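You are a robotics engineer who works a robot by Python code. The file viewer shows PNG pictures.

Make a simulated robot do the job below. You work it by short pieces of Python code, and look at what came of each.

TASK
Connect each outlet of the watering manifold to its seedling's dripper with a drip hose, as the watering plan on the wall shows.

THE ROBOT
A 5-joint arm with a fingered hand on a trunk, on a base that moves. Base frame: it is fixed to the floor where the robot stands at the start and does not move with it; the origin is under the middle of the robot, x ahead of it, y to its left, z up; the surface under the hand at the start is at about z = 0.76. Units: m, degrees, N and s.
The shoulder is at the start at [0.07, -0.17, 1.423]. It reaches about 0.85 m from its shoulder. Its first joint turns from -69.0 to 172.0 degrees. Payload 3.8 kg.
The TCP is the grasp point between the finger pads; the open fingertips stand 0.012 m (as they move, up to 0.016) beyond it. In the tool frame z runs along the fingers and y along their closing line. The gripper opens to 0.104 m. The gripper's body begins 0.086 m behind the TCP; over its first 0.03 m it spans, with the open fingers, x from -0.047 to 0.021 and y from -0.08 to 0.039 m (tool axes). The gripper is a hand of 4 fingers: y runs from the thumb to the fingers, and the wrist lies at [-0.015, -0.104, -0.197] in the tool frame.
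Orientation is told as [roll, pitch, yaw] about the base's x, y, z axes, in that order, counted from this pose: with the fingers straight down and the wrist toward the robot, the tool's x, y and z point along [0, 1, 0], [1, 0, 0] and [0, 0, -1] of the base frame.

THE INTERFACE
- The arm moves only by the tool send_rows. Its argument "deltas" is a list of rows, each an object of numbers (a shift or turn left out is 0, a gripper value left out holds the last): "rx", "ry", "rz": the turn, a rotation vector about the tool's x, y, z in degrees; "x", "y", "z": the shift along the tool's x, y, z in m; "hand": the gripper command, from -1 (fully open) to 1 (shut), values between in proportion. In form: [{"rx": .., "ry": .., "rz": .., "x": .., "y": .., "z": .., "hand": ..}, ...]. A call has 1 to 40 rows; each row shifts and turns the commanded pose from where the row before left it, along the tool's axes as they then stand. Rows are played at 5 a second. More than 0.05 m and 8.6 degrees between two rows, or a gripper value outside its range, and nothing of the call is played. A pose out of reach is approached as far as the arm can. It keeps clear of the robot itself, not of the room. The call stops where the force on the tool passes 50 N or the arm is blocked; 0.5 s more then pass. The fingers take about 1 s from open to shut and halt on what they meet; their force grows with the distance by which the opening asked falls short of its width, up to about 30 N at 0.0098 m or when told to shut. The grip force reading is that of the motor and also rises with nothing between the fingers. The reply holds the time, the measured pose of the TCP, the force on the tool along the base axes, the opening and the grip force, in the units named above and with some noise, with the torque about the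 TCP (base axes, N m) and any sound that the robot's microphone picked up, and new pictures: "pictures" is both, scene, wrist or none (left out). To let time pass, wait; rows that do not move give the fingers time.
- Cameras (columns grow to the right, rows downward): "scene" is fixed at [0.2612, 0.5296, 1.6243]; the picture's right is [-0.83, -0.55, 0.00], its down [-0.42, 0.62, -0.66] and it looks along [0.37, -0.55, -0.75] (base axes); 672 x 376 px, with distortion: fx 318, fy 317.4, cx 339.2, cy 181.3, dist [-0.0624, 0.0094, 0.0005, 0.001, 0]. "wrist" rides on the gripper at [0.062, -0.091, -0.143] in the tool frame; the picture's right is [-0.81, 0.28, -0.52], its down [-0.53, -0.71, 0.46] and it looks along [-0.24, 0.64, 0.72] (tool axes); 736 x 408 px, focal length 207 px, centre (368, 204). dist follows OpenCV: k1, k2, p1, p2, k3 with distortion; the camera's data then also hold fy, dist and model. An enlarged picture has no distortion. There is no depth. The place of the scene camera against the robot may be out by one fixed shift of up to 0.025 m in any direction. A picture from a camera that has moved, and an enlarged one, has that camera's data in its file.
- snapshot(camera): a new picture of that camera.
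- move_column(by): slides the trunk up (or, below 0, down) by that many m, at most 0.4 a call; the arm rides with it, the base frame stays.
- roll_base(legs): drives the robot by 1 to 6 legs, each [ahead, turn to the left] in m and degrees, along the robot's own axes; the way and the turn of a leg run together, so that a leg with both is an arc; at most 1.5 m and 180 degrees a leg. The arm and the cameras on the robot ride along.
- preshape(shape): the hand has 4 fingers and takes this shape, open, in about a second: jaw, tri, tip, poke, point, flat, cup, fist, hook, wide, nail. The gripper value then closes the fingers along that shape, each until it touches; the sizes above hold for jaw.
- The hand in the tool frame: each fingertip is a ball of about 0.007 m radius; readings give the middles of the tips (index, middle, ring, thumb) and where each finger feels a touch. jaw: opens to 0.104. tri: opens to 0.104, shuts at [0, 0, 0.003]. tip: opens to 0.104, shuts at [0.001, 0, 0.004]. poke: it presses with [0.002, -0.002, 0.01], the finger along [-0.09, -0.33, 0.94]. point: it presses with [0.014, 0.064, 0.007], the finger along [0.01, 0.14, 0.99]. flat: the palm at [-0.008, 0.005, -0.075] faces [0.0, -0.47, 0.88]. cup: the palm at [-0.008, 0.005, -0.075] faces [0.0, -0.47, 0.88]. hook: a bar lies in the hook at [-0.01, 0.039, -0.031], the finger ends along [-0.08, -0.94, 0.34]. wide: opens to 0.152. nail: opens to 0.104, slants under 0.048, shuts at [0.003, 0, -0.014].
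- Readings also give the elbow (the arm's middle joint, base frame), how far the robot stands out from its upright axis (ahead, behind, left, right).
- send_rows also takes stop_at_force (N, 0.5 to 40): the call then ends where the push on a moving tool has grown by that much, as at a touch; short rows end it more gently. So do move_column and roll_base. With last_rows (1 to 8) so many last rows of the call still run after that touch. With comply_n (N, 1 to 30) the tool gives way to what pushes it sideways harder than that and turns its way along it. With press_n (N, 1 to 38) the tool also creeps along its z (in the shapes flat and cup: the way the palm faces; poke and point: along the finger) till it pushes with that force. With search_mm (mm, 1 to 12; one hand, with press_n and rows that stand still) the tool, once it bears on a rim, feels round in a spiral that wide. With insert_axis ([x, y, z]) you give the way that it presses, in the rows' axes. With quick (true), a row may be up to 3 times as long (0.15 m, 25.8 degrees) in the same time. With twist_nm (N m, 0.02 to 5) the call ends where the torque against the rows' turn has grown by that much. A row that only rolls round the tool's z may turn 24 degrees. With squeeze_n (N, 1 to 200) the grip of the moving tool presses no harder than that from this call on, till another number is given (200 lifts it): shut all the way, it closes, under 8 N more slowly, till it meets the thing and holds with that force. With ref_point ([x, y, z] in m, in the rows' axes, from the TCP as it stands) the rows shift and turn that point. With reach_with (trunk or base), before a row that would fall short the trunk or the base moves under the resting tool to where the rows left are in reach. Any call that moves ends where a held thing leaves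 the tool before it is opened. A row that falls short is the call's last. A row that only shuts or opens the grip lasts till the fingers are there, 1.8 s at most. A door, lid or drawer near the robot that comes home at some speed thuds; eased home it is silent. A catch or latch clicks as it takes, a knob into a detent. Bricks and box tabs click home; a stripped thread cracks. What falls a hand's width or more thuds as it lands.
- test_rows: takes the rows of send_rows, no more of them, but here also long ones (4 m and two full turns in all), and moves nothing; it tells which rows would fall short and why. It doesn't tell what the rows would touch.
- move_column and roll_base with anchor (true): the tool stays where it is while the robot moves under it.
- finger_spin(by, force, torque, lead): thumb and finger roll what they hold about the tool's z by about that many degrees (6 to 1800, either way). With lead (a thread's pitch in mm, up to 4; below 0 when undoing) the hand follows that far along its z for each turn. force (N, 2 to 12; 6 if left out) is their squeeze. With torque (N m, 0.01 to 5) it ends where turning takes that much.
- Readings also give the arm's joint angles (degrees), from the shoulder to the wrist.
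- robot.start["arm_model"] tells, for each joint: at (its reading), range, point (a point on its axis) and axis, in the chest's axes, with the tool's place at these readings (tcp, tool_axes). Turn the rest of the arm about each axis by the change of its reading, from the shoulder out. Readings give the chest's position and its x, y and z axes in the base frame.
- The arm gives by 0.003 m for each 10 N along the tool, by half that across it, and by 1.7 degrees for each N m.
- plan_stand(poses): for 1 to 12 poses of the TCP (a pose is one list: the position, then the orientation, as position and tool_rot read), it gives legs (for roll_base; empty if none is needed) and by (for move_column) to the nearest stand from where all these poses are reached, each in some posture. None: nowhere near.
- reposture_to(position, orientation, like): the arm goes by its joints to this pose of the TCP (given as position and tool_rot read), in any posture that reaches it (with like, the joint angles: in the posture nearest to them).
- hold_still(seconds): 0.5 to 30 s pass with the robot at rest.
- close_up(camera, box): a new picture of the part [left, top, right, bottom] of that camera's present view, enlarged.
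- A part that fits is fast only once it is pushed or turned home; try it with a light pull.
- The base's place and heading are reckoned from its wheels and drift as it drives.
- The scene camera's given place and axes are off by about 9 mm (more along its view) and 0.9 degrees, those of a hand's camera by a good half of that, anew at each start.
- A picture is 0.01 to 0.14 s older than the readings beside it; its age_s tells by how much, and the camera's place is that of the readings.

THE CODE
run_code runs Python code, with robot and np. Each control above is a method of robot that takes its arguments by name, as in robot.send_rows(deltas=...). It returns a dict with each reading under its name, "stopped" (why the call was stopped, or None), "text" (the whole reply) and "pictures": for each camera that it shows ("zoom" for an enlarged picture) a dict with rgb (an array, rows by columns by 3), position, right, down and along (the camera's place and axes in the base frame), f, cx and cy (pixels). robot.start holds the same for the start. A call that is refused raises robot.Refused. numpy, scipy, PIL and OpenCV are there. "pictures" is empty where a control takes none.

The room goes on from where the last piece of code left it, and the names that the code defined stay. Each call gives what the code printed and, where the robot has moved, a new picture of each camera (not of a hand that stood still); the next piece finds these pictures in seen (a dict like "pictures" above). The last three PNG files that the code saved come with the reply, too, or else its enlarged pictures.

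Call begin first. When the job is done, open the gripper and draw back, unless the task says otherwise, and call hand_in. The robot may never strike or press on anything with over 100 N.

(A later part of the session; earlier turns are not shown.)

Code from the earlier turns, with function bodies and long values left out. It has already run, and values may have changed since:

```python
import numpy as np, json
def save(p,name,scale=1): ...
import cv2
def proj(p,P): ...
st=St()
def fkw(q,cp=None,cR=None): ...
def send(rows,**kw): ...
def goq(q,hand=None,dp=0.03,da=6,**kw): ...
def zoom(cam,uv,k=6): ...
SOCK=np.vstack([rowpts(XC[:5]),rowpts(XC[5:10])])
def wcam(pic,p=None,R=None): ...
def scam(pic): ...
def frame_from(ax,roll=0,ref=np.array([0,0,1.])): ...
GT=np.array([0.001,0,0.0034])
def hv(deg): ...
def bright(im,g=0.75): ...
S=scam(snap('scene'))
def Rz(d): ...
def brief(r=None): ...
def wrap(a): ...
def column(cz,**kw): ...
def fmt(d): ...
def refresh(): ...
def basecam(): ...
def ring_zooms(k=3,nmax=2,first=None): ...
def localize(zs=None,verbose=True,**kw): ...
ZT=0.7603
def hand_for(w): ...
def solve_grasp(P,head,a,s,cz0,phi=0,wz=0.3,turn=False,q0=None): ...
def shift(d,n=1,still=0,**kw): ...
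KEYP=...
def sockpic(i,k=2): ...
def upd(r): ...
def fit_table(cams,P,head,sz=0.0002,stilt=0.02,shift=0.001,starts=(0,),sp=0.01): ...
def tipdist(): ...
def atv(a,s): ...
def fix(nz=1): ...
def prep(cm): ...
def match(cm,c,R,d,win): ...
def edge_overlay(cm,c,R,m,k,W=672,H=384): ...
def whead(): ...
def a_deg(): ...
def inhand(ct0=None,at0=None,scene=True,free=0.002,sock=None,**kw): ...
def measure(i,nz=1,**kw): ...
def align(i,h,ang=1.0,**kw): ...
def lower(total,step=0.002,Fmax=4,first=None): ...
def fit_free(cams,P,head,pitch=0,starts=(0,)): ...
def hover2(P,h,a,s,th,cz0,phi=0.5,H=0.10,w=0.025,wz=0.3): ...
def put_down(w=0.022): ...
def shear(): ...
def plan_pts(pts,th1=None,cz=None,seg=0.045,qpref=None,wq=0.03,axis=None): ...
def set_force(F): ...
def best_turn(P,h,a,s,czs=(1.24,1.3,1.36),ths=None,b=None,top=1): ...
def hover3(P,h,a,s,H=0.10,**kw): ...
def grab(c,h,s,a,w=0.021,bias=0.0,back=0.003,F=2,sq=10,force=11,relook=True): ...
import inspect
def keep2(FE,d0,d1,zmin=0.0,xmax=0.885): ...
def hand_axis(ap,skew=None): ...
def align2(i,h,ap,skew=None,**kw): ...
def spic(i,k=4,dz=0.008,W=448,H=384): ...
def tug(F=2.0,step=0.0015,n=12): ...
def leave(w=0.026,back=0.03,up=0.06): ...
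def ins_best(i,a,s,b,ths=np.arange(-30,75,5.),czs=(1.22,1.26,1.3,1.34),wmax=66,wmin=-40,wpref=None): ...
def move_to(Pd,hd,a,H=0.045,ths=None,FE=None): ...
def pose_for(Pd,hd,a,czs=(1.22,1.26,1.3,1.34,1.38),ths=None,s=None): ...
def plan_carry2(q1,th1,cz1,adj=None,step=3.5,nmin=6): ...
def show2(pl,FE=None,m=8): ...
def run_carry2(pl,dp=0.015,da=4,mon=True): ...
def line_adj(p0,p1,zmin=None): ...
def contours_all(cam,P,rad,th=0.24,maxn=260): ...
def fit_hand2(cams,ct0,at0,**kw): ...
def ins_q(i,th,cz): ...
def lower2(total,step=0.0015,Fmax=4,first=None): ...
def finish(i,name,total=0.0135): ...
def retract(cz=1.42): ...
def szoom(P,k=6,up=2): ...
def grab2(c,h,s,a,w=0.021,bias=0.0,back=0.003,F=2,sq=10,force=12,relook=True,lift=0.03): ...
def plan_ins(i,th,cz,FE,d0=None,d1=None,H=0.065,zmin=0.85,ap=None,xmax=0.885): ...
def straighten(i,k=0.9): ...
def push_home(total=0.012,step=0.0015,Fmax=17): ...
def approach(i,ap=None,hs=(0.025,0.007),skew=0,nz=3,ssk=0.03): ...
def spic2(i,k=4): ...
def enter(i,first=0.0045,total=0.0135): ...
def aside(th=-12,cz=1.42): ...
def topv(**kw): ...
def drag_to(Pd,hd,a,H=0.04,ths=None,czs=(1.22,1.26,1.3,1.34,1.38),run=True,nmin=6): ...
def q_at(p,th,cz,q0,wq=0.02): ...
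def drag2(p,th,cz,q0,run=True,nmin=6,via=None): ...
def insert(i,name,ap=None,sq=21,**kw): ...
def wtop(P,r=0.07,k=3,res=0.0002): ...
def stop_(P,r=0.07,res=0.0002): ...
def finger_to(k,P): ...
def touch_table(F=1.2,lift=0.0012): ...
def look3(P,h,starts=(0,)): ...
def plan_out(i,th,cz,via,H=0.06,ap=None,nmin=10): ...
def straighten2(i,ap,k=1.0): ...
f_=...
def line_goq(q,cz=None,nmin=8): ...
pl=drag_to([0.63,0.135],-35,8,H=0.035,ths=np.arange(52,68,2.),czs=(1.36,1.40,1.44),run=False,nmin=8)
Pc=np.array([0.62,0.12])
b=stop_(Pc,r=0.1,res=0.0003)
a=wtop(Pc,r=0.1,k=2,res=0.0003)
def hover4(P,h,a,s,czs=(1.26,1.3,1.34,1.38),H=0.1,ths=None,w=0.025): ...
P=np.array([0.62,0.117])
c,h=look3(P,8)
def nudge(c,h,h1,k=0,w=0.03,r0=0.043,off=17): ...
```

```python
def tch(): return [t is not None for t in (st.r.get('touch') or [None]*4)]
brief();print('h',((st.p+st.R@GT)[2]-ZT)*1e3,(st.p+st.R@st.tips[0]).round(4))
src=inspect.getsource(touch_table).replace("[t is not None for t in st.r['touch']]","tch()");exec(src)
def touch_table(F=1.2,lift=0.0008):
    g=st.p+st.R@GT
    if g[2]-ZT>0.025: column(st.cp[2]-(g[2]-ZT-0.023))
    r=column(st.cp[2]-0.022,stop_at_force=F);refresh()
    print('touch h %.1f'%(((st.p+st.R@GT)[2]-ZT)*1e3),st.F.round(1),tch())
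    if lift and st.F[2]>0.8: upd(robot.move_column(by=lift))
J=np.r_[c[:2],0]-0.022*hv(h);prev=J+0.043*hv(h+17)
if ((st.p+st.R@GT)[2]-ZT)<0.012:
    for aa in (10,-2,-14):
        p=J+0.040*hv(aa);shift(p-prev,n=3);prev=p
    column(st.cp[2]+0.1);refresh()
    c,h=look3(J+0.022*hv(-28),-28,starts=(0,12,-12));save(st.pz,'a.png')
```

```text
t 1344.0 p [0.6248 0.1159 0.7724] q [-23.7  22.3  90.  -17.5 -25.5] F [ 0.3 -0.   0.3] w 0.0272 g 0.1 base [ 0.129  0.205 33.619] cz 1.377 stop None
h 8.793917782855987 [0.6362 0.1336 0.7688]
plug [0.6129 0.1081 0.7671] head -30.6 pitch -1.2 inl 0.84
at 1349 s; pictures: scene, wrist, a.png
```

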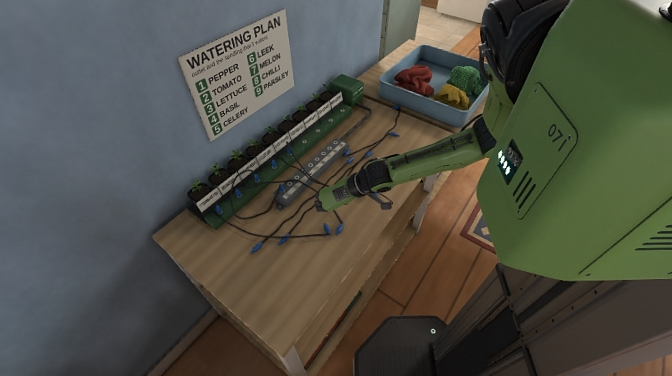

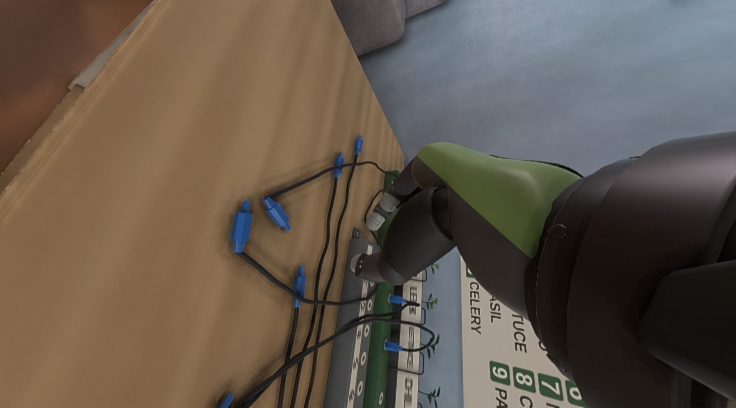

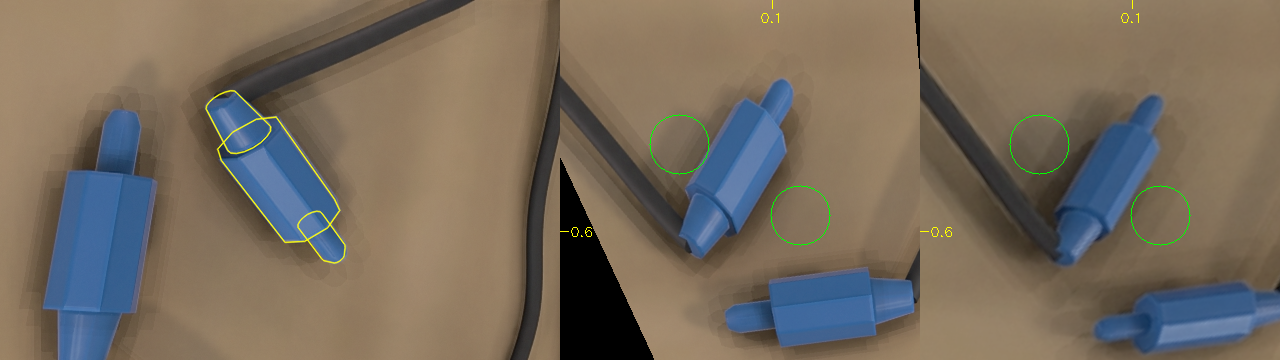

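```python
hover4(c,h,38,-1,czs=(1.34,1.38));c,h=look3(c,h)
im=grab2(c,h,-1,38,back=0.003,lift=0.04);save(im,'b.png');brief()
pl=plan_out(1,0,1.28,[(0.68,0.04,0.875),(0.76,0.01,0.885)],ap=35)
```

```text
[(0.44, np.float64(28.0), 1.38, -30, array([-21.,  17.,  90., -19., -32.]))]
path [[0.62, 0.09, 0.87], [0.62, 0.09, 0.87], [0.62, 0.1, 0.87], [0.62, 0.1, 0.87], [0.61, 0.11, 0.87]] low 0.862 maxx 0.641 
[-21.  17.  90. -20. -32.] 1.38 {'pos': 0.0, 'phi': 0.495, 'skew': -0.4187, 'a': 37.3564, 'turn': -0.0}
plug [0.6121 0.1083 0.766 ] head -30.6 pitch -0.9 inl 0.90
relook [ 1.2 -0.3  0.7] -0.3 inl 0.86
down [-0.4  0.4  9.1] [0.  0.1 2.3] [True, False, False, True]
closed 10.1 [0.6, 23.9, 1.0] [0.4 1.1 2.9]
force 12.3 shear [1.3, 23.4, 0.2]
inhand ct [ 1.1 -0.   5.8] a 37.1 skew 0.8 sh [0. 0. 0.] inl 0.55 out 0.01 [416] dist 23.4 g 11.7
t 1372.0 p [0.6097 0.1106 0.8246] q [-20.9  16.3  90.  -19.8 -32. ] F [ 0.2 -0.   0.1] w 0.0082 g 11.7 base [ 0.129  0.206 27.939] cz 1.434 stop None
[ 18.   3.  69. -24.  70.] 40
path [[0.61, 0.11, 0.82], [0.63, 0.09, 0.84], [0.64, 0.08, 0.85], [0.66, 0.06, 0.86], [0.67, 0.05, 0.87], [0.7, 0.03, 0.88], [0.72, 0.03, 0.88], [0.74, 0.02, 0.88], [0.77, 0.01, 0.88], [0.79, 0.03, 0.88], [0.81, 0.04, 0.88]] low 0.815 maxx 0.818 
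[[-21.0, 16.0, 90.0, -20.0, -32.0], [-15.0, 21.0, 95.0, -27.0, 7.0], [-2.0, 18.0, 91.0, -30.0, 38.0], [13.0, 8.0, 76.0, -28.0, 63.0]]
at 1372 s; pictures: scene, wrist, b.png
```

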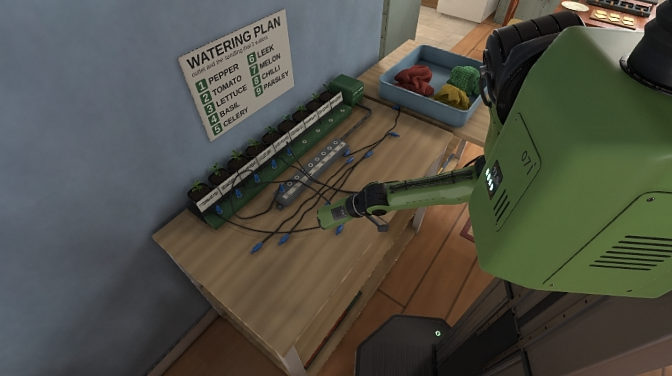

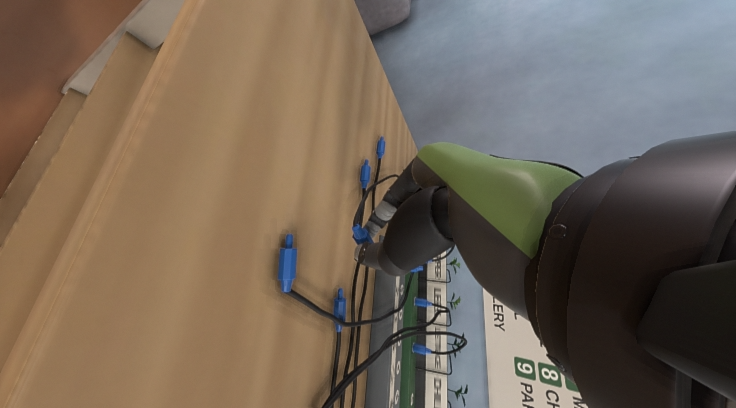

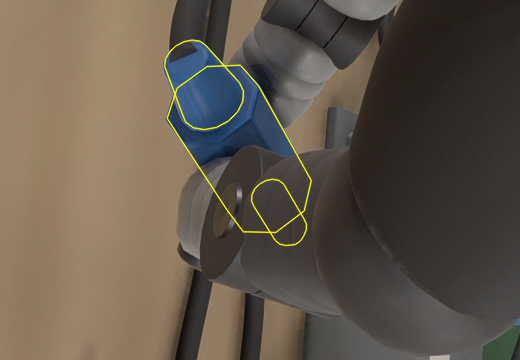

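```python
run_carry2(pl);refresh();brief();print(shear());column(st.cp[2]-0.025)
im=measure(1,nz=3,ssk=0.08);save(im,'a.png');save(np.hstack([spic2(1,2.5),sockpic(1,1)]),'b.png')
```

```text
t 1401.4 p [0.8109 0.04   0.8816] q [ 18.2   3.1  68.5 -23.9  70.2] F [ 0.2 -0.1 -0.3] w 0.0085 g 11.7 base [ 0.127  0.207 -0.133] cz 1.341 stop None
[0.1, 23.2, 0.9]
fix [8, 15, 16, 17] [-0.3  1.8 -0.6] [0.02 0.   0.04] res 0.17
inhand ct [1.1 0.  5.4] a 35.8 skew 0.5 sh [-0.5 -0.1 -0.1] inl 0.38 out 0.00 [367, 128] dist 23.2 g 12.3
tip-sock mm [-1.8 -1.5 34.9] tilt [1. 0.] F [ 0.2  0.3 -0.2] w 40
at 1403 s; pictures: scene, wrist, a.png, b.png
```

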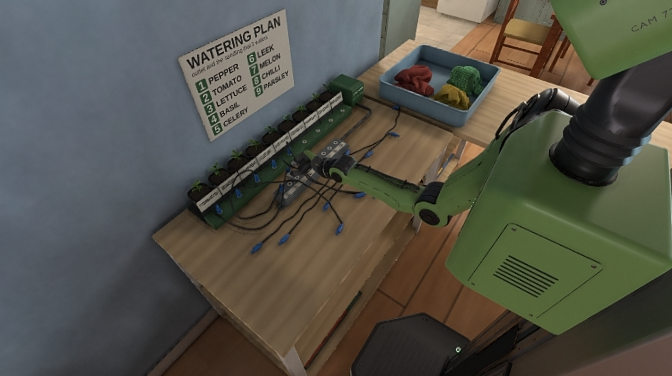

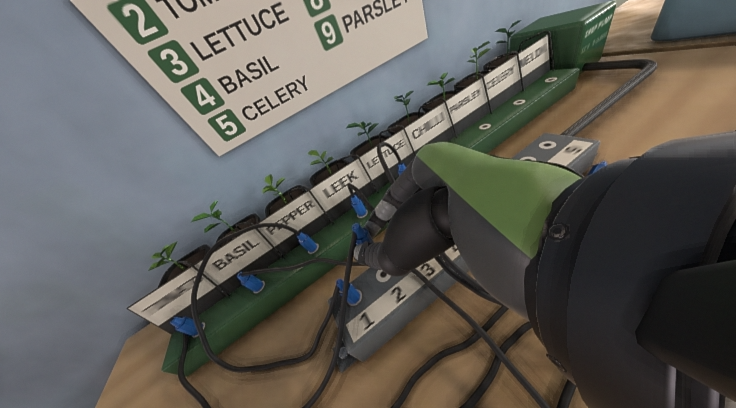

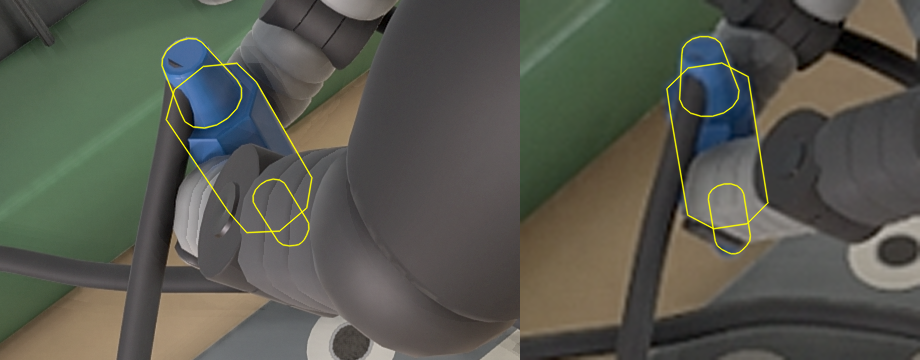

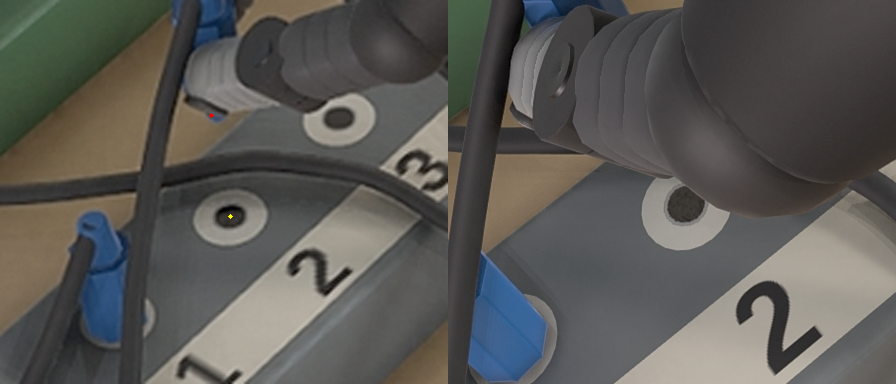

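```python
def insert2(i,name,ap=None,sq=21,hs=(0.018,0.006),ssk=0.06,tries=3):
    sk=lambda: float(np.clip(st.at[1]*0.6,-0.1,0.1))
    im=approach(i,ap=ap,hs=hs,skew=sk(),ssk=ssk);res=False
    for t in range(tries):
        d=(st.tip-SOCK[i])*1e3
        if np.hypot(d[0],d[1])>1.5:
            im=approach(i,ap=ap,hs=(0.005,),skew=sk(),ssk=ssk);d=(st.tip-SOCK[i])*1e3
        pic=spic2(i);save(im,'a.png')
        if np.hypot(d[0],d[1])>2.3 or d[2]<1.5: print('NOT ALIGNED');break
        send([{'hand':1.0}],squeeze_n=sq)
        lower2(d[2]*1e-3+0.0055,0.0015,3,first=max(0.0015,d[2]*1e-3-0.002))
        im=measure(i,nz=3,ssk=ssk);d=(st.tip-SOCK[i])*1e3;print(shear(),tch())
        if d[2]<-1.8 and np.hypot(d[0],d[1])<3:
            straighten2(i,ap if ap else max(a_deg(),33 if st.s<0 else 24),0.8);res=finish(i,name,0.0195);break
        save(im,'a.png');print('on the rim?');column(st.cp[2]+0.006);im=measure(i,nz=3,ssk=ssk)
        im=approach(i,ap=ap,hs=(0.004,),skew=sk(),ssk=ssk)
    save(np.hstack([pic,spic(i,3),sockpic(i,1)]),'b.png');print('RESULT',res);return res
insert2(1,'I')
```

```text
fix [7, 8, 15, 16, 17] [-0.1 -0.3 -0.1] [-0.01 -0.06  0.03] res 0.16
inhand ct [1.  0.  5.7] a 35.9 skew -0.6 sh [-0.8  0.1 -0.2] inl 0.37 out 0.01 [370, 142] dist 23.2 g 11.8
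tip-sock mm [ 0.3  0.  17.5] tilt [-0.7  0.7] F [0.2 0.1 0.2] w 41
fix [7, 8, 14, 15, 16, 17] [-1.4  0.6 -0. ] [-0.02 -0.07  0.04] res 0.14
inhand ct [1.9 0.1 5.6] a 39.2 skew 1.5 sh [-0.6  0.1 -0.2] inl 0.36 out 0.00 [447, 109] dist 23.2 g 11.9
tip-sock mm [2.8 0.3 5.9] tilt [3.2 1.2] F [-0.2  0.5  0.4] w 41
[0.1, 23.2, 0.9]
fix [7, 8, 14, 15, 16, 17] [-0.5  0.9 -1. ] [ 0.07 -0.1   0.02] res 0.21
inhand ct [1.1 0.  5.8] a 36.7 skew -0.3 sh [-0.8 -0.3 -0.2] inl 0.32 out 0.02 [468, 155] dist 23.2 g 12.3
tip-sock mm [-2.2 -0.5  5. ] tilt [-2.4 -0.7] F [ 0.1 -0.   0. ] w 42
[0.1, 23.2, 0.9]
3.0:[-0.2, 0.2, 0.2]/23.0 4.5:[0.3, 0.2, 0.2]/23.0 6.0:[0.9, -0.1, 0.7]/23.0 7.5:[0.5, 0.4, 1.3]/23.0 9.0:[0.3, -0.2, 2.4]/23.0 10.5:[0.4, -0.2, 3.0]/23.0 g 20.9
fix [7, 8, 14, 15, 16, 17] [-1.   0.2 -0.2] [ 0.06 -0.02  0.03] res 0.11
inhand ct [ 2.  -0.7  4.8] a 40.7 skew 4.3 sh [-0.   0.7 -0.2] inl 0.35 out 0.01 [410, 135] dist 23.0 g 21.2
tip-sock mm [ 0.5  0.3 -3. ] tilt [ 3.8 -1.5] F [ 0.5 -0.4  2.8] w 42
[1.7, 23.0, 0.2] [True, False, False, True]
straighten [ 1.1 -0.7  0. ]
[0.1 0.1 3.4] [1.7, 23.0, 0.2]
   1426.1 heard: snap
1.5:[0.6, -0.2, 3.5]/23.0 3.0:[-0.1, 0.0, 4.8]/23.0 4.5:[0.6, -0.4, 5.1]/23.0 6.0:[0.2, -0.1, 6.9]/22.6 7.5:[-0.4, -0.7, 7.9]/22.6 9.0:[0.1, -1.8, 9.4]/22.6 10.5:[-0.8, -1.2, 10.2]/22.6 12.0:[-0.7, -1.3, 9.4]/22.6 [0.8, 22.6, 0.1] [True, False, False, True]
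tug [5.3, 2.7, 0.7, -0.8, -1.2, -1.6, -2.3] 
F [-0.3  0.7  0.7]
RESULT True
at 1439 s; pictures: scene, wrist, a.png, b.png
```

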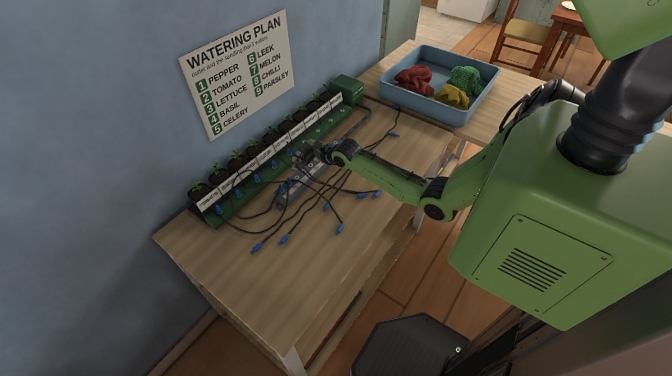

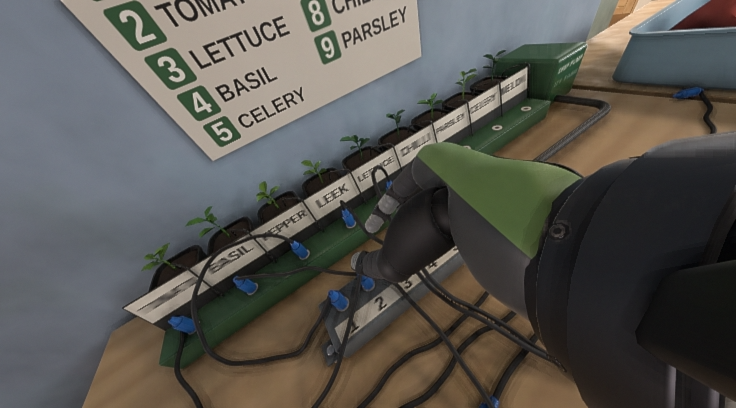

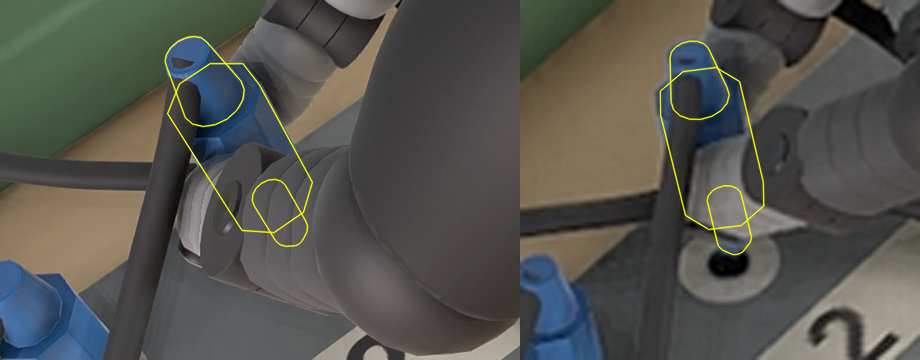

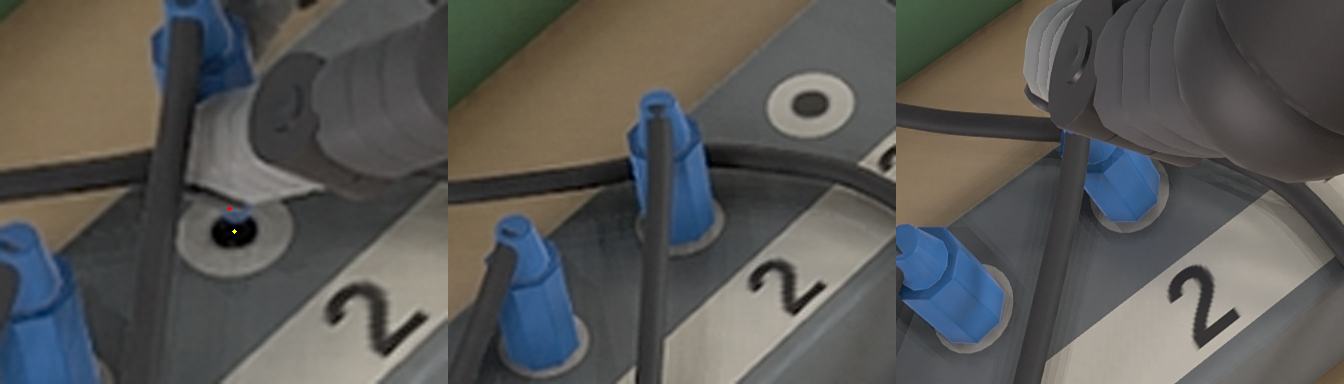

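```python
retract(1.46)
P=np.array([0.622,-0.056]);hover4(P,60,35,1,czs=(1.3,1.34,1.38));brief()
Pc=np.array([0.6,-0.06]);b=stop_(Pc,r=0.08,res=0.00025);a=wtop(Pc,r=0.08,k=2,res=0.00025);save(np.hstack([a[:640,:640],b[:640,:640]]),'a.png')
```

```text
[(0.94, np.float64(22.0), 1.34, 60, array([-29.,  40.,  84., -11.,  98.]))]
path [[0.8, 0.02, 1.02], [0.75, 0.0, 0.98], [0.71, -0.02, 0.95], [0.66, -0.04, 0.91], [0.62, -0.06, 0.87]] low 0.860 maxx 0.803 
[-28.  40.  84. -14.  98.] 1.343 {'pos': 0.0, 'phi': 0.8534, 'skew': 1.8253, 'a': 34.1832, 'turn': -0.0}
t 1456.1 p [ 0.6195 -0.059   0.8695] q [-28.8  39.9  85.2 -13.8  98.6] F [-0.5  0.2  0. ] w 0.0231 g 0.0 base [ 0.128  0.206 22.01 ] cz 1.440 stop None
at 1456 s; pictures: scene, wrist, a.png
```

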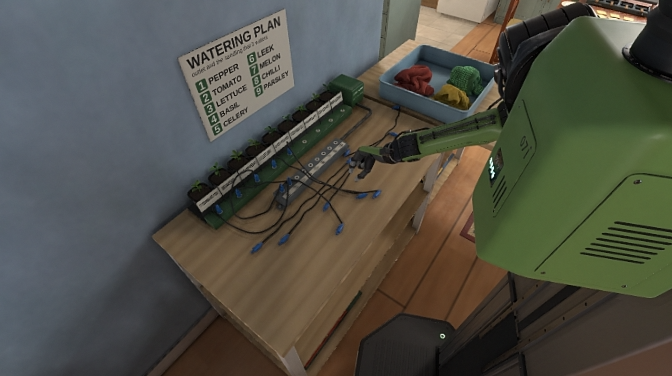

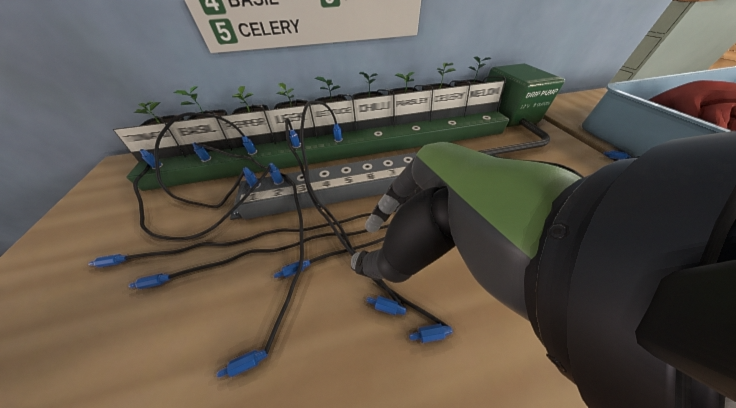

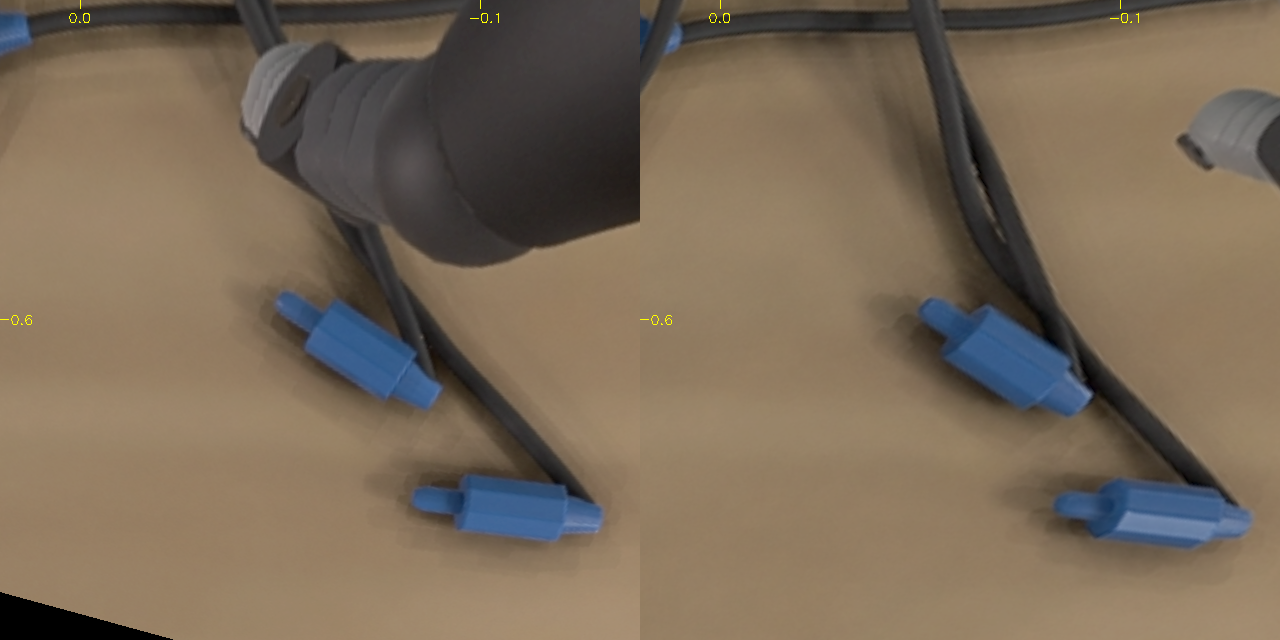

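```python
for hd in (80,88,95): print(hd,f_(best_turn(np.array([0.58,-0.068]),hd,35,1,czs=(1.26,1.32,1.38))))
c,h=look3(np.array([0.592,-0.071]),57)
Pn=nudge(c,h,88)
c,h=look3(Pn,88,starts=(0,12,-12));save(st.pz,'a.png')
```

```text
80 2.0 th25 cz1.32 [-41, 50, 83, 7, 99]
88 2.4 th37 cz1.38 [-38, 43, 57, 29, 94]
95 2.7 th34 cz1.32 [-46, 54, 70, 29, 97]
plug [ 0.5918 -0.0697  0.7667] head 56.2 pitch -2.9 inl 0.96
touch h 10.6 [ 0.1 -0.1  1. ] [True, False, False, False]
[1.  0.6 0.7]
numpy/_core/fromnumeric.py:3860: RuntimeWarning: Mean of empty slice.
  return _methods._mean(a, axis=axis, dtype=dtype,
numpy/_core/_methods.py:144: RuntimeWarning: invalid value encountered in scalar divide
  ret = ret.dtype.type(ret / rcount)
plug [ 0.5798 -0.0685  0.7667] head 89.3 pitch -0.1 inl nan
at 1466 s; pictures: scene, wrist, a.png
```

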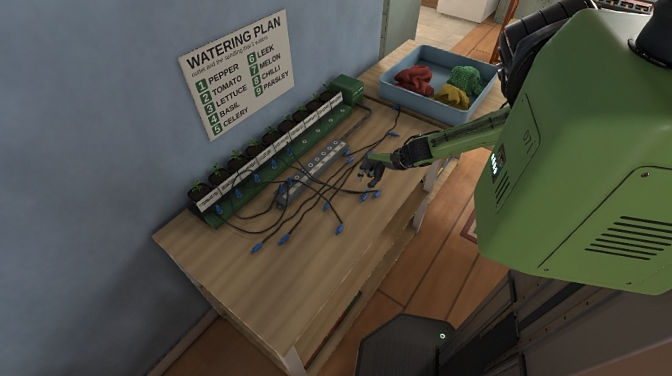

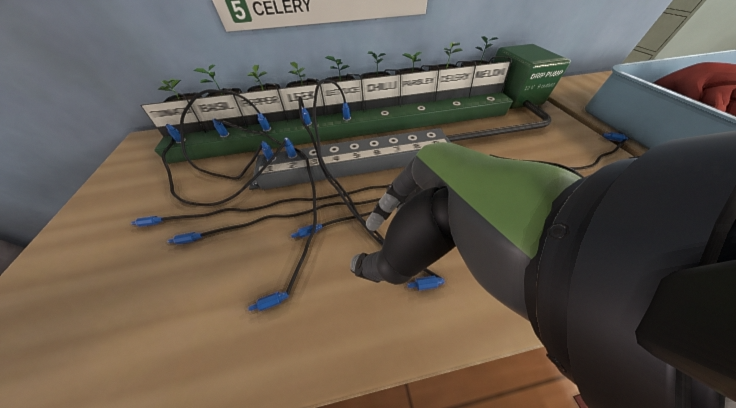

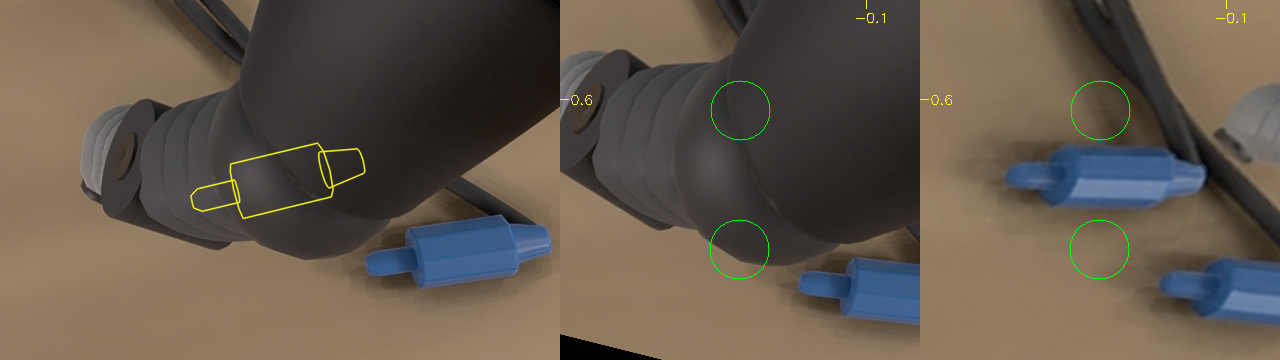

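```python
def hover4(P,h,a,s,czs=(1.26,1.3,1.34,1.38),H=0.1,ths=None,w=0.025,phi=None):
    """like hover3, but the tool goes along a straight line while the base turns"""
    o=best_turn(np.array(P[:2]),h,a,s,czs=czs,ths=ths);print(f_(o));_,th,cz0,hh,q0=o[0];st.s=s
    phi=(0.5 if s<0 else -1.0) if phi is None else phi
    cz1=min(1.485,cz0+H);p1=fkw(q0,np.r_[st.cp[:2],cz1],Rz(th-st.base[2])@st.cR)[0]
    pl=plan_carry2(q0,th,cz1,adj=line_adj(st.p.copy(),p1,zmin=0.86),step=12,nmin=4)
    K=np.array([x[2]+KEYP@x[3].T for x in pl])
    if K[1:,:,2].min()<0.815: show2(pl,m=5);raise RuntimeError('low')
    run_carry2(pl,dp=0.03,da=6,mon=False)
    q,cz,e=solve_grasp(np.r_[P[:2],ZT+0.009],h,a,s,cz0,phi=phi,q0=q0);print(q.round(),round(cz,3),{k:round(float(v),1) for k,v in e.items()})
    goq(q,hand=hand_for(w));column(min(1.485,cz+H));refresh()
P=np.array([0.581,-0.071]);hover4(P,89,32,1,czs=(1.3,1.34,1.38))
c,h=look3(P,89);save(st.pz,'a.png')
```

```text
2.2 th37 cz1.38 [-39, 44, 60, 25, 93]
[-37.  42.  57.  27.  91.] 1.386 {'pos': 0.0, 'phi': -0.9, 'skew': 0.9, 'a': 32.6, 'turn': -0.0}
plug [ 0.5813 -0.0686  0.7666] head 88.5 pitch -0.9 inl 0.98
at 1480 s; pictures: scene, wrist, a.png
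```

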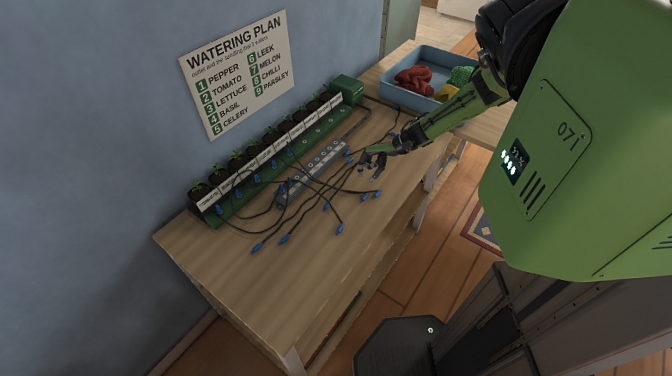

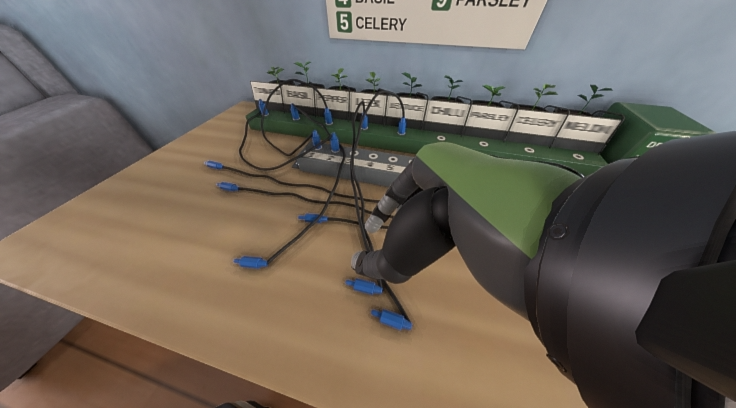

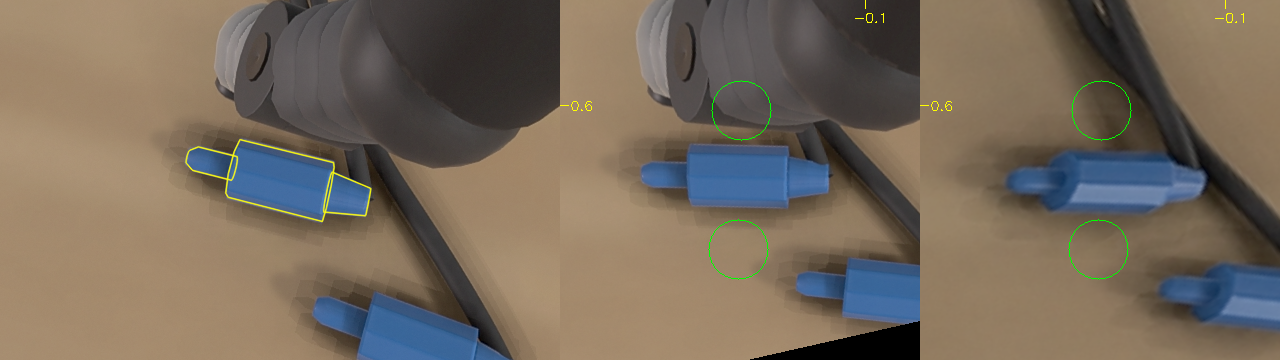

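```python
im=grab2(c,h,1,32,back=0.0,lift=0.04,force=11);save(im,'a.png');brief()
print(ins_best(2,30,1,st.base,ths=np.arange(-40,75,3.),czs=(1.22,1.28,1.34,1.38),wmax=30,wmin=-30,wpref=0))
```

```text
relook [-0.4  0.1  0.1] 0.4 inl 0.79
down [-0.5 -0.8 10.7] [-0.1 -1.3  2.6] [False, False, False, True]
closed 10.3 [0.0, 23.2, 1.1] [-0.7 -0.3  2.9]
STOPPED stopped in row 3: the held thing left the tool; the commanded pose is now the measured one
force 10.2 shear [0.4, 13.6, 0.8]
plug not seen
fit doubtful -> nominal
t 1494.3 p [ 0.581  -0.0716  0.8253] q [-38.   42.4  58.1  26.5  91.9] F [-0.1  0.1  0.2] w 0.0 g 24.3 base [ 0.128  0.206 36.914] cz 1.439 stop None
(1.97, np.float64(38.0), 1.34, -11, array([-17.,  46.,  64.,  17., -22.]))
at 1494 s; pictures: scene, wrist, a.png
```

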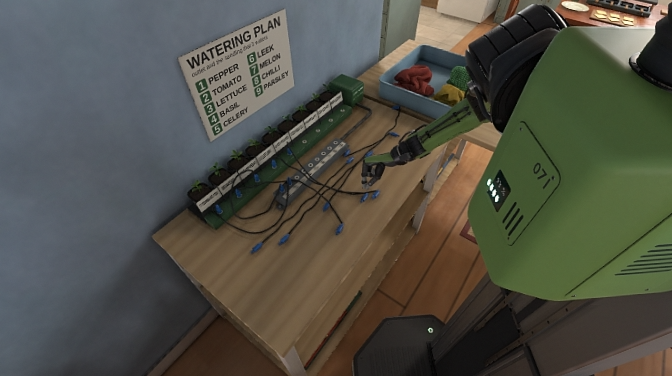

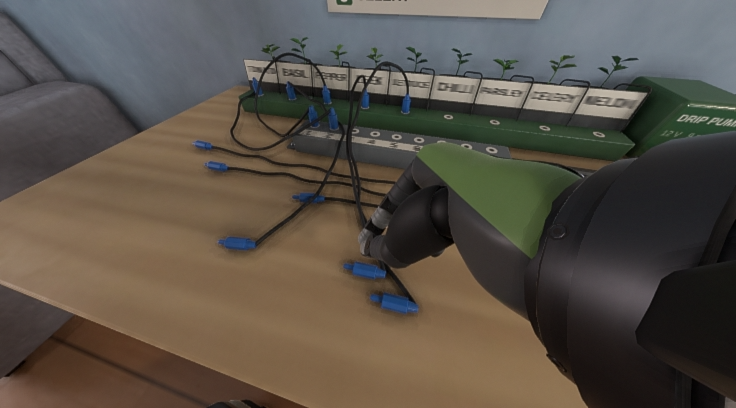

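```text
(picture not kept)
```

```python
send([{'hand':hand_for(0.025)},{},{}]);column(min(1.485,st.cp[2]+0.04))
P=np.array([0.581,-0.071]);hover4(P,89,22,1,czs=(1.3,1.34,1.38),phi=0.3)
c,h=look3(P,89,starts=(0,10,-10));save(st.pz,'a.png')
```

```text
1.8 th31 cz1.34 [-46, 53, 82, 4, 90]
[-44.  51.  82.   2.  91.] 1.348 {'pos': 0.0, 'phi': 0.5, 'skew': 0.8, 'a': 22.3, 'turn': -0.0}
plug [ 0.5795 -0.0679  0.7678] head 90.7 pitch 2.1 inl 0.97
at 1508 s; pictures: scene, wrist, a.png
```

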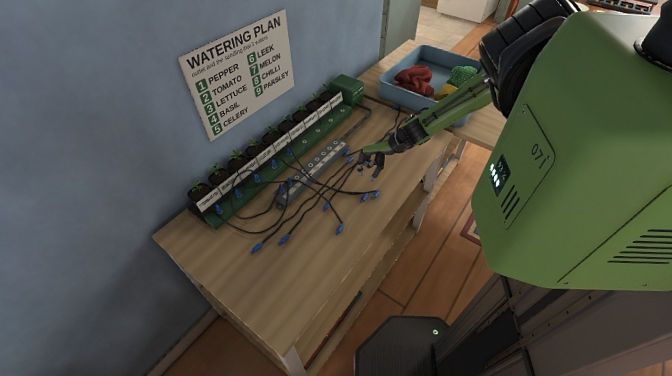

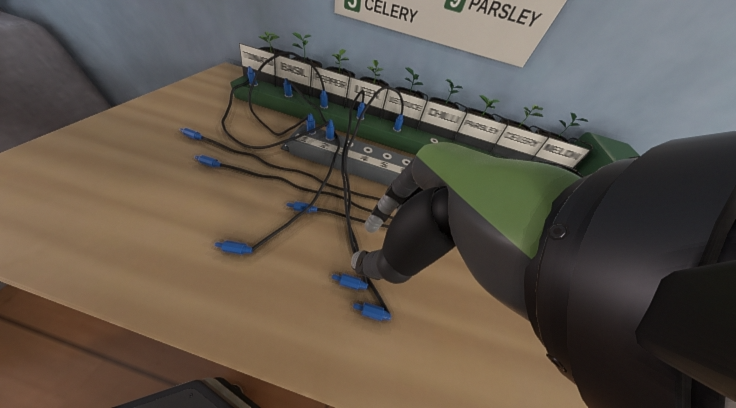

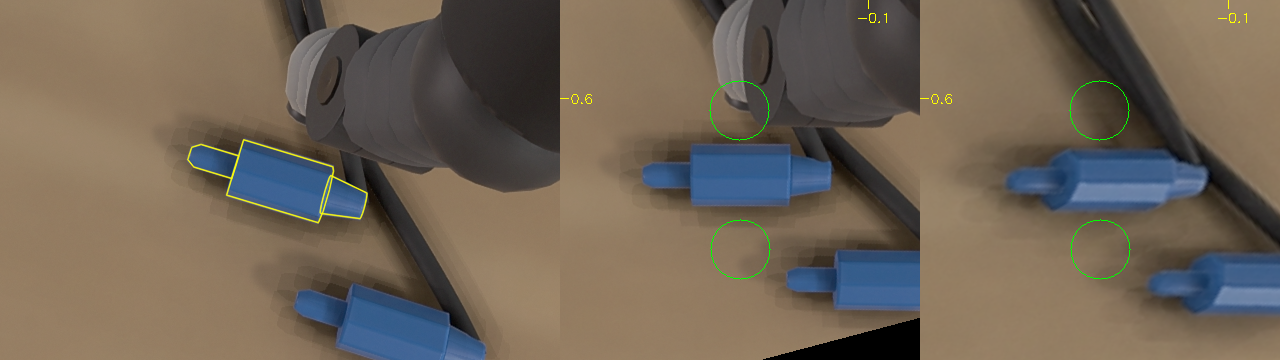

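```python
def grab3(c,h,s,a,w=0.021,back=0.002,F=4.5,sq=10,relook=True):
    st.s=s;send([{'hand':hand_for(w)},{},{}])
    def tgt(c,h): return np.array([c[0],c[1],0])-back*hv(h)+(-st.tips[[0,3],1].mean()-0.0005)*st.R[:,1]*[1,1,0]
    g=st.p+st.R@GT;shift(np.r_[(tgt(c,h)-g)[:2],0]);column(st.cp[2]-(g[2]-ZT-0.045));refresh()
    if relook:
        try:
            z=wcam(zoom('wrist',proj(basecam(),c),6));st.sel=(c,frame_from(hv(h),0))
            c2,h2,R,inl=fit_table([z],c,h,sz=0.0003,sp=0.003)
            print('relook',((c2-c)*1e3).round(1),'%.1f inl %.2f'%(h2-h,inl))
            if inl>0.5 and np.linalg.norm(c2-c)<0.005 and abs(h2-h)<8: c=c2
        except Exception as e: print('relook failed',e)
        finally: st.sel=None
    g=st.p+st.R@GT;d=(tgt(c,h)-g)[:2]
    if np.linalg.norm(d)>0.001: shift(np.r_[d,0])
    column(st.cp[2]-(g[2]-ZT-0.022));r=column(st.cp[2]-0.02,stop_at_force=1.5)
    for k in range(10):
        upd(robot.move_column(by=-0.0009));refresh();g=st.p+st.R@GT
        if st.F[2]>F: break
    print('down',((g-tgt(c,h)-[0,0,ZT])*1e3).round(1),st.F.round(1),st.r.get('touch'),(st.tips[[0,3]]*1e3).round(1).tolist())
    r=send([{'hand':1.0},{},{}],squeeze_n=sq);print('closed',r['gripper_force'],shear(),st.F.round(1),st.r.get('touch'))
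    upd(robot.move_column(by=0.014));refresh()
    ct0,at0=np.array([0,0,0.004])+atv(a,s)*back,atv(a,s)
    im=inhand(ct0,at0,scene=False,ssk=0.05)
    m=st.tips[[0,3]].mean(0);d=st.ct-m;n=np.array([-s*st.at[2],0,s*st.at[0]])
    print('along %.1f below tips %.1f'%(d@st.at*1e3,d@n*1e3),st.r.get('touch'),shear())
    return im
im=grab3(c,h,1,22,back=0.001);save(im,'a.png')
```

```text
relook [ 1.4 -0.  -1.2] -1.6 inl 0.74
down [-0.1  0.7  9.6] [-0.4 -1.7  8.8] [[-0.0056, 0.017, 0.0113], None, None, [-0.0058, -0.0184, 0.0113]] [[-0.3, 15.7, 4.8], [0.1, -16.7, 2.8]]
closed 9.4 [0.3, 23.7, 0.1] [ 2.  -2.4 10.4] [[-0.0014, 0.0085, 0.0059], None, None, [-0.0014, -0.0094, 0.0059]]
inhand ct [-0.6 -1.2  5.7] a 22.5 skew -2.1 sh [0. 0. 0.] inl 0.50 out 0.00 [280] dist 24.0 g 4.3
along -0.0 below tips 2.6 [[0.0008, 0.0052, 0.0036], None, None, [0.0001, -0.0073, 0.0027]] [0.8, 24.0, 0.6]
at 1520 s; pictures: scene, wrist, a.png
```

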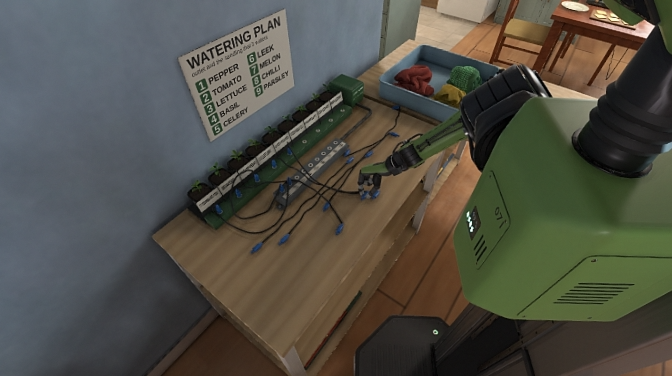

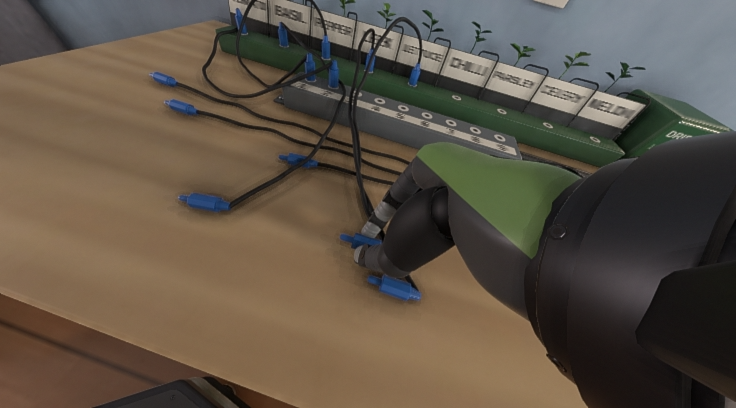

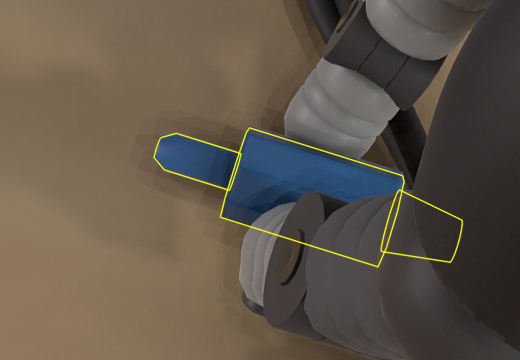

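```python
def depth():
    m=st.tips[[0,3]].mean(0);d=st.ct-m;n=np.array([-st.s*st.at[2],0,st.s*st.at[0]]);return d@st.at*1e3,d@n*1e3
for sq in (14,18,21):
    r=send([{'hand':1.0},{},{}],squeeze_n=sq);upd(robot.hold_still(seconds=1.5))
    im=inhand(scene=False,ssk=0.05);print(sq,np.round(depth(),1),shear())
    if depth()[1]>3.4 or tipdist()<21.5: break
save(im,'a.png')
```

```text
inhand ct [-0.1 -0.9  5.5] a 22.2 skew -2.4 sh [0. 0. 0.] inl 0.51 out 0.00 [285] dist 22.4 g 6.7
14 [0.5 2.1] [1.3, 22.4, 0.9]
inhand ct [ 0.5 -1.3  4.5] a 22.7 skew -2.6 sh [0. 0. 0.] inl 0.40 out 0.00 [296] dist 22.7 g 8.6
18 [-1.   0.9] [2.1, 22.7, 3.0]
inhand ct [-0.1 -0.8  5.5] a 22.0 skew -1.0 sh [0. 0. 0.] inl 0.50 out 0.00 [282] dist 23.7 g 9.6
21 [0.3 2.5] [-0.3, 23.7, 1.1]
at 1526 s; pictures: scene, wrist, a.png
```

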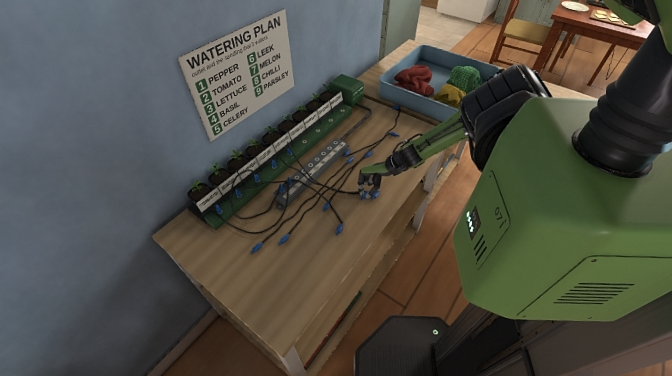

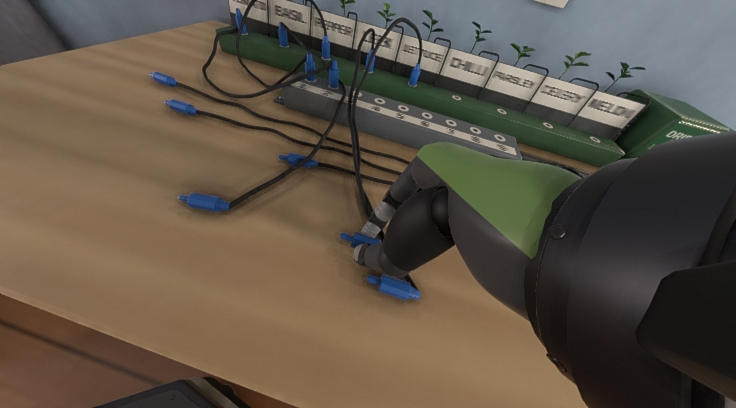

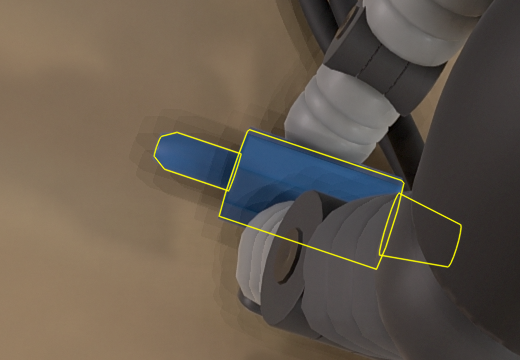

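```python
print(ins_best(2,24,1,st.base,ths=np.arange(-40,75,3.),czs=(1.22,1.28,1.34,1.38),wmax=30,wmin=-30,wpref=0))
column(st.cp[2]+0.05)
pl=plan_out(2,38,1.32,[(0.66,-0.10,0.865),(0.76,-0.07,0.885)],ap=25)
print([(x[3]@st.at).round(2).tolist() for x in pl])
```

```text
(1.83, np.float64(32.0), 1.28, -10, array([-17.,  48.,  77.,   9., -26.]))
[-19.  48.  62.  26. -26.] -3
path [[0.58, -0.07, 0.84], [0.61, -0.08, 0.85], [0.63, -0.09, 0.85], [0.66, -0.1, 0.86], [0.68, -0.09, 0.87], [0.71, -0.08, 0.87], [0.74, -0.08, 0.88], [0.76, -0.07, 0.88], [0.78, -0.04, 0.88], [0.79, -0.02, 0.88], [0.81, 0.01, 0.88]] low 0.824 maxx 0.819 
[[-45.0, 52.0, 83.0, 2.0, 91.0], [-42.0, 60.0, 73.0, 17.0, 66.0], [-33.0, 59.0, 67.0, 23.0, 30.0], [-23.0, 52.0, 64.0, 25.0, -11.0]]
[[0.03, 1.0, 0.01], [-0.14, 0.99, -0.09], [-0.29, 0.94, -0.19], [-0.41, 0.86, -0.31], [-0.48, 0.76, -0.44], [-0.51, 0.64, -0.57], [-0.49, 0.51, -0.71], [-0.43, 0.38, -0.82], [-0.33, 0.24, -0.91], [-0.21, 0.11, -0.97], [-0.05, -0.02, -1.0]]
at 1527 s; pictures: scene, wrist
```

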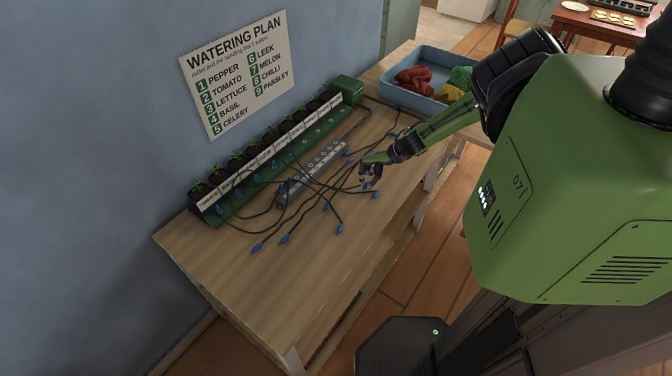

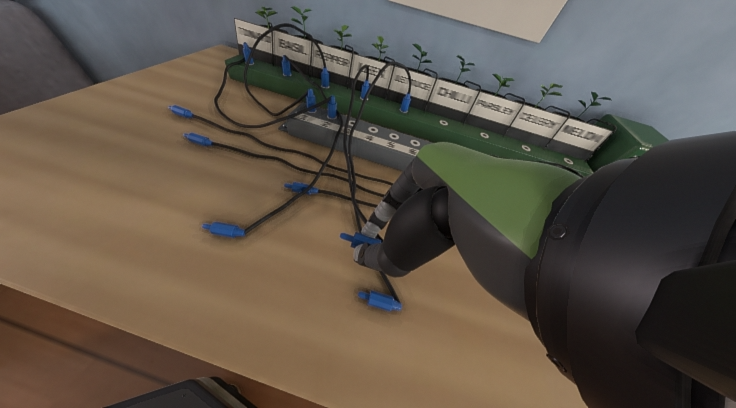

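```python
run_carry2(pl[:8]);refresh();brief();print(shear())
z=scam(zoom('scene',proj(S,np.array([0.8,-0.02,0.82])),3.5));save(cv2.resize(bright(z['rgb']),None,fx=1.6,fy=1.6,interpolation=cv2.INTER_CUBIC),'a.png')
```

```text
t 1542.8 p [ 0.7635 -0.0648  0.8839] q [-29.   57.1  65.   23.9  17.5] F [-0.2  0.4 -0.3] w 0.0064 g 9.3 base [ 0.128  0.206 35.933] cz 1.388 stop None
[2.3, 22.6, 1.5]
at 1543 s; pictures: scene, wrist, a.png
```

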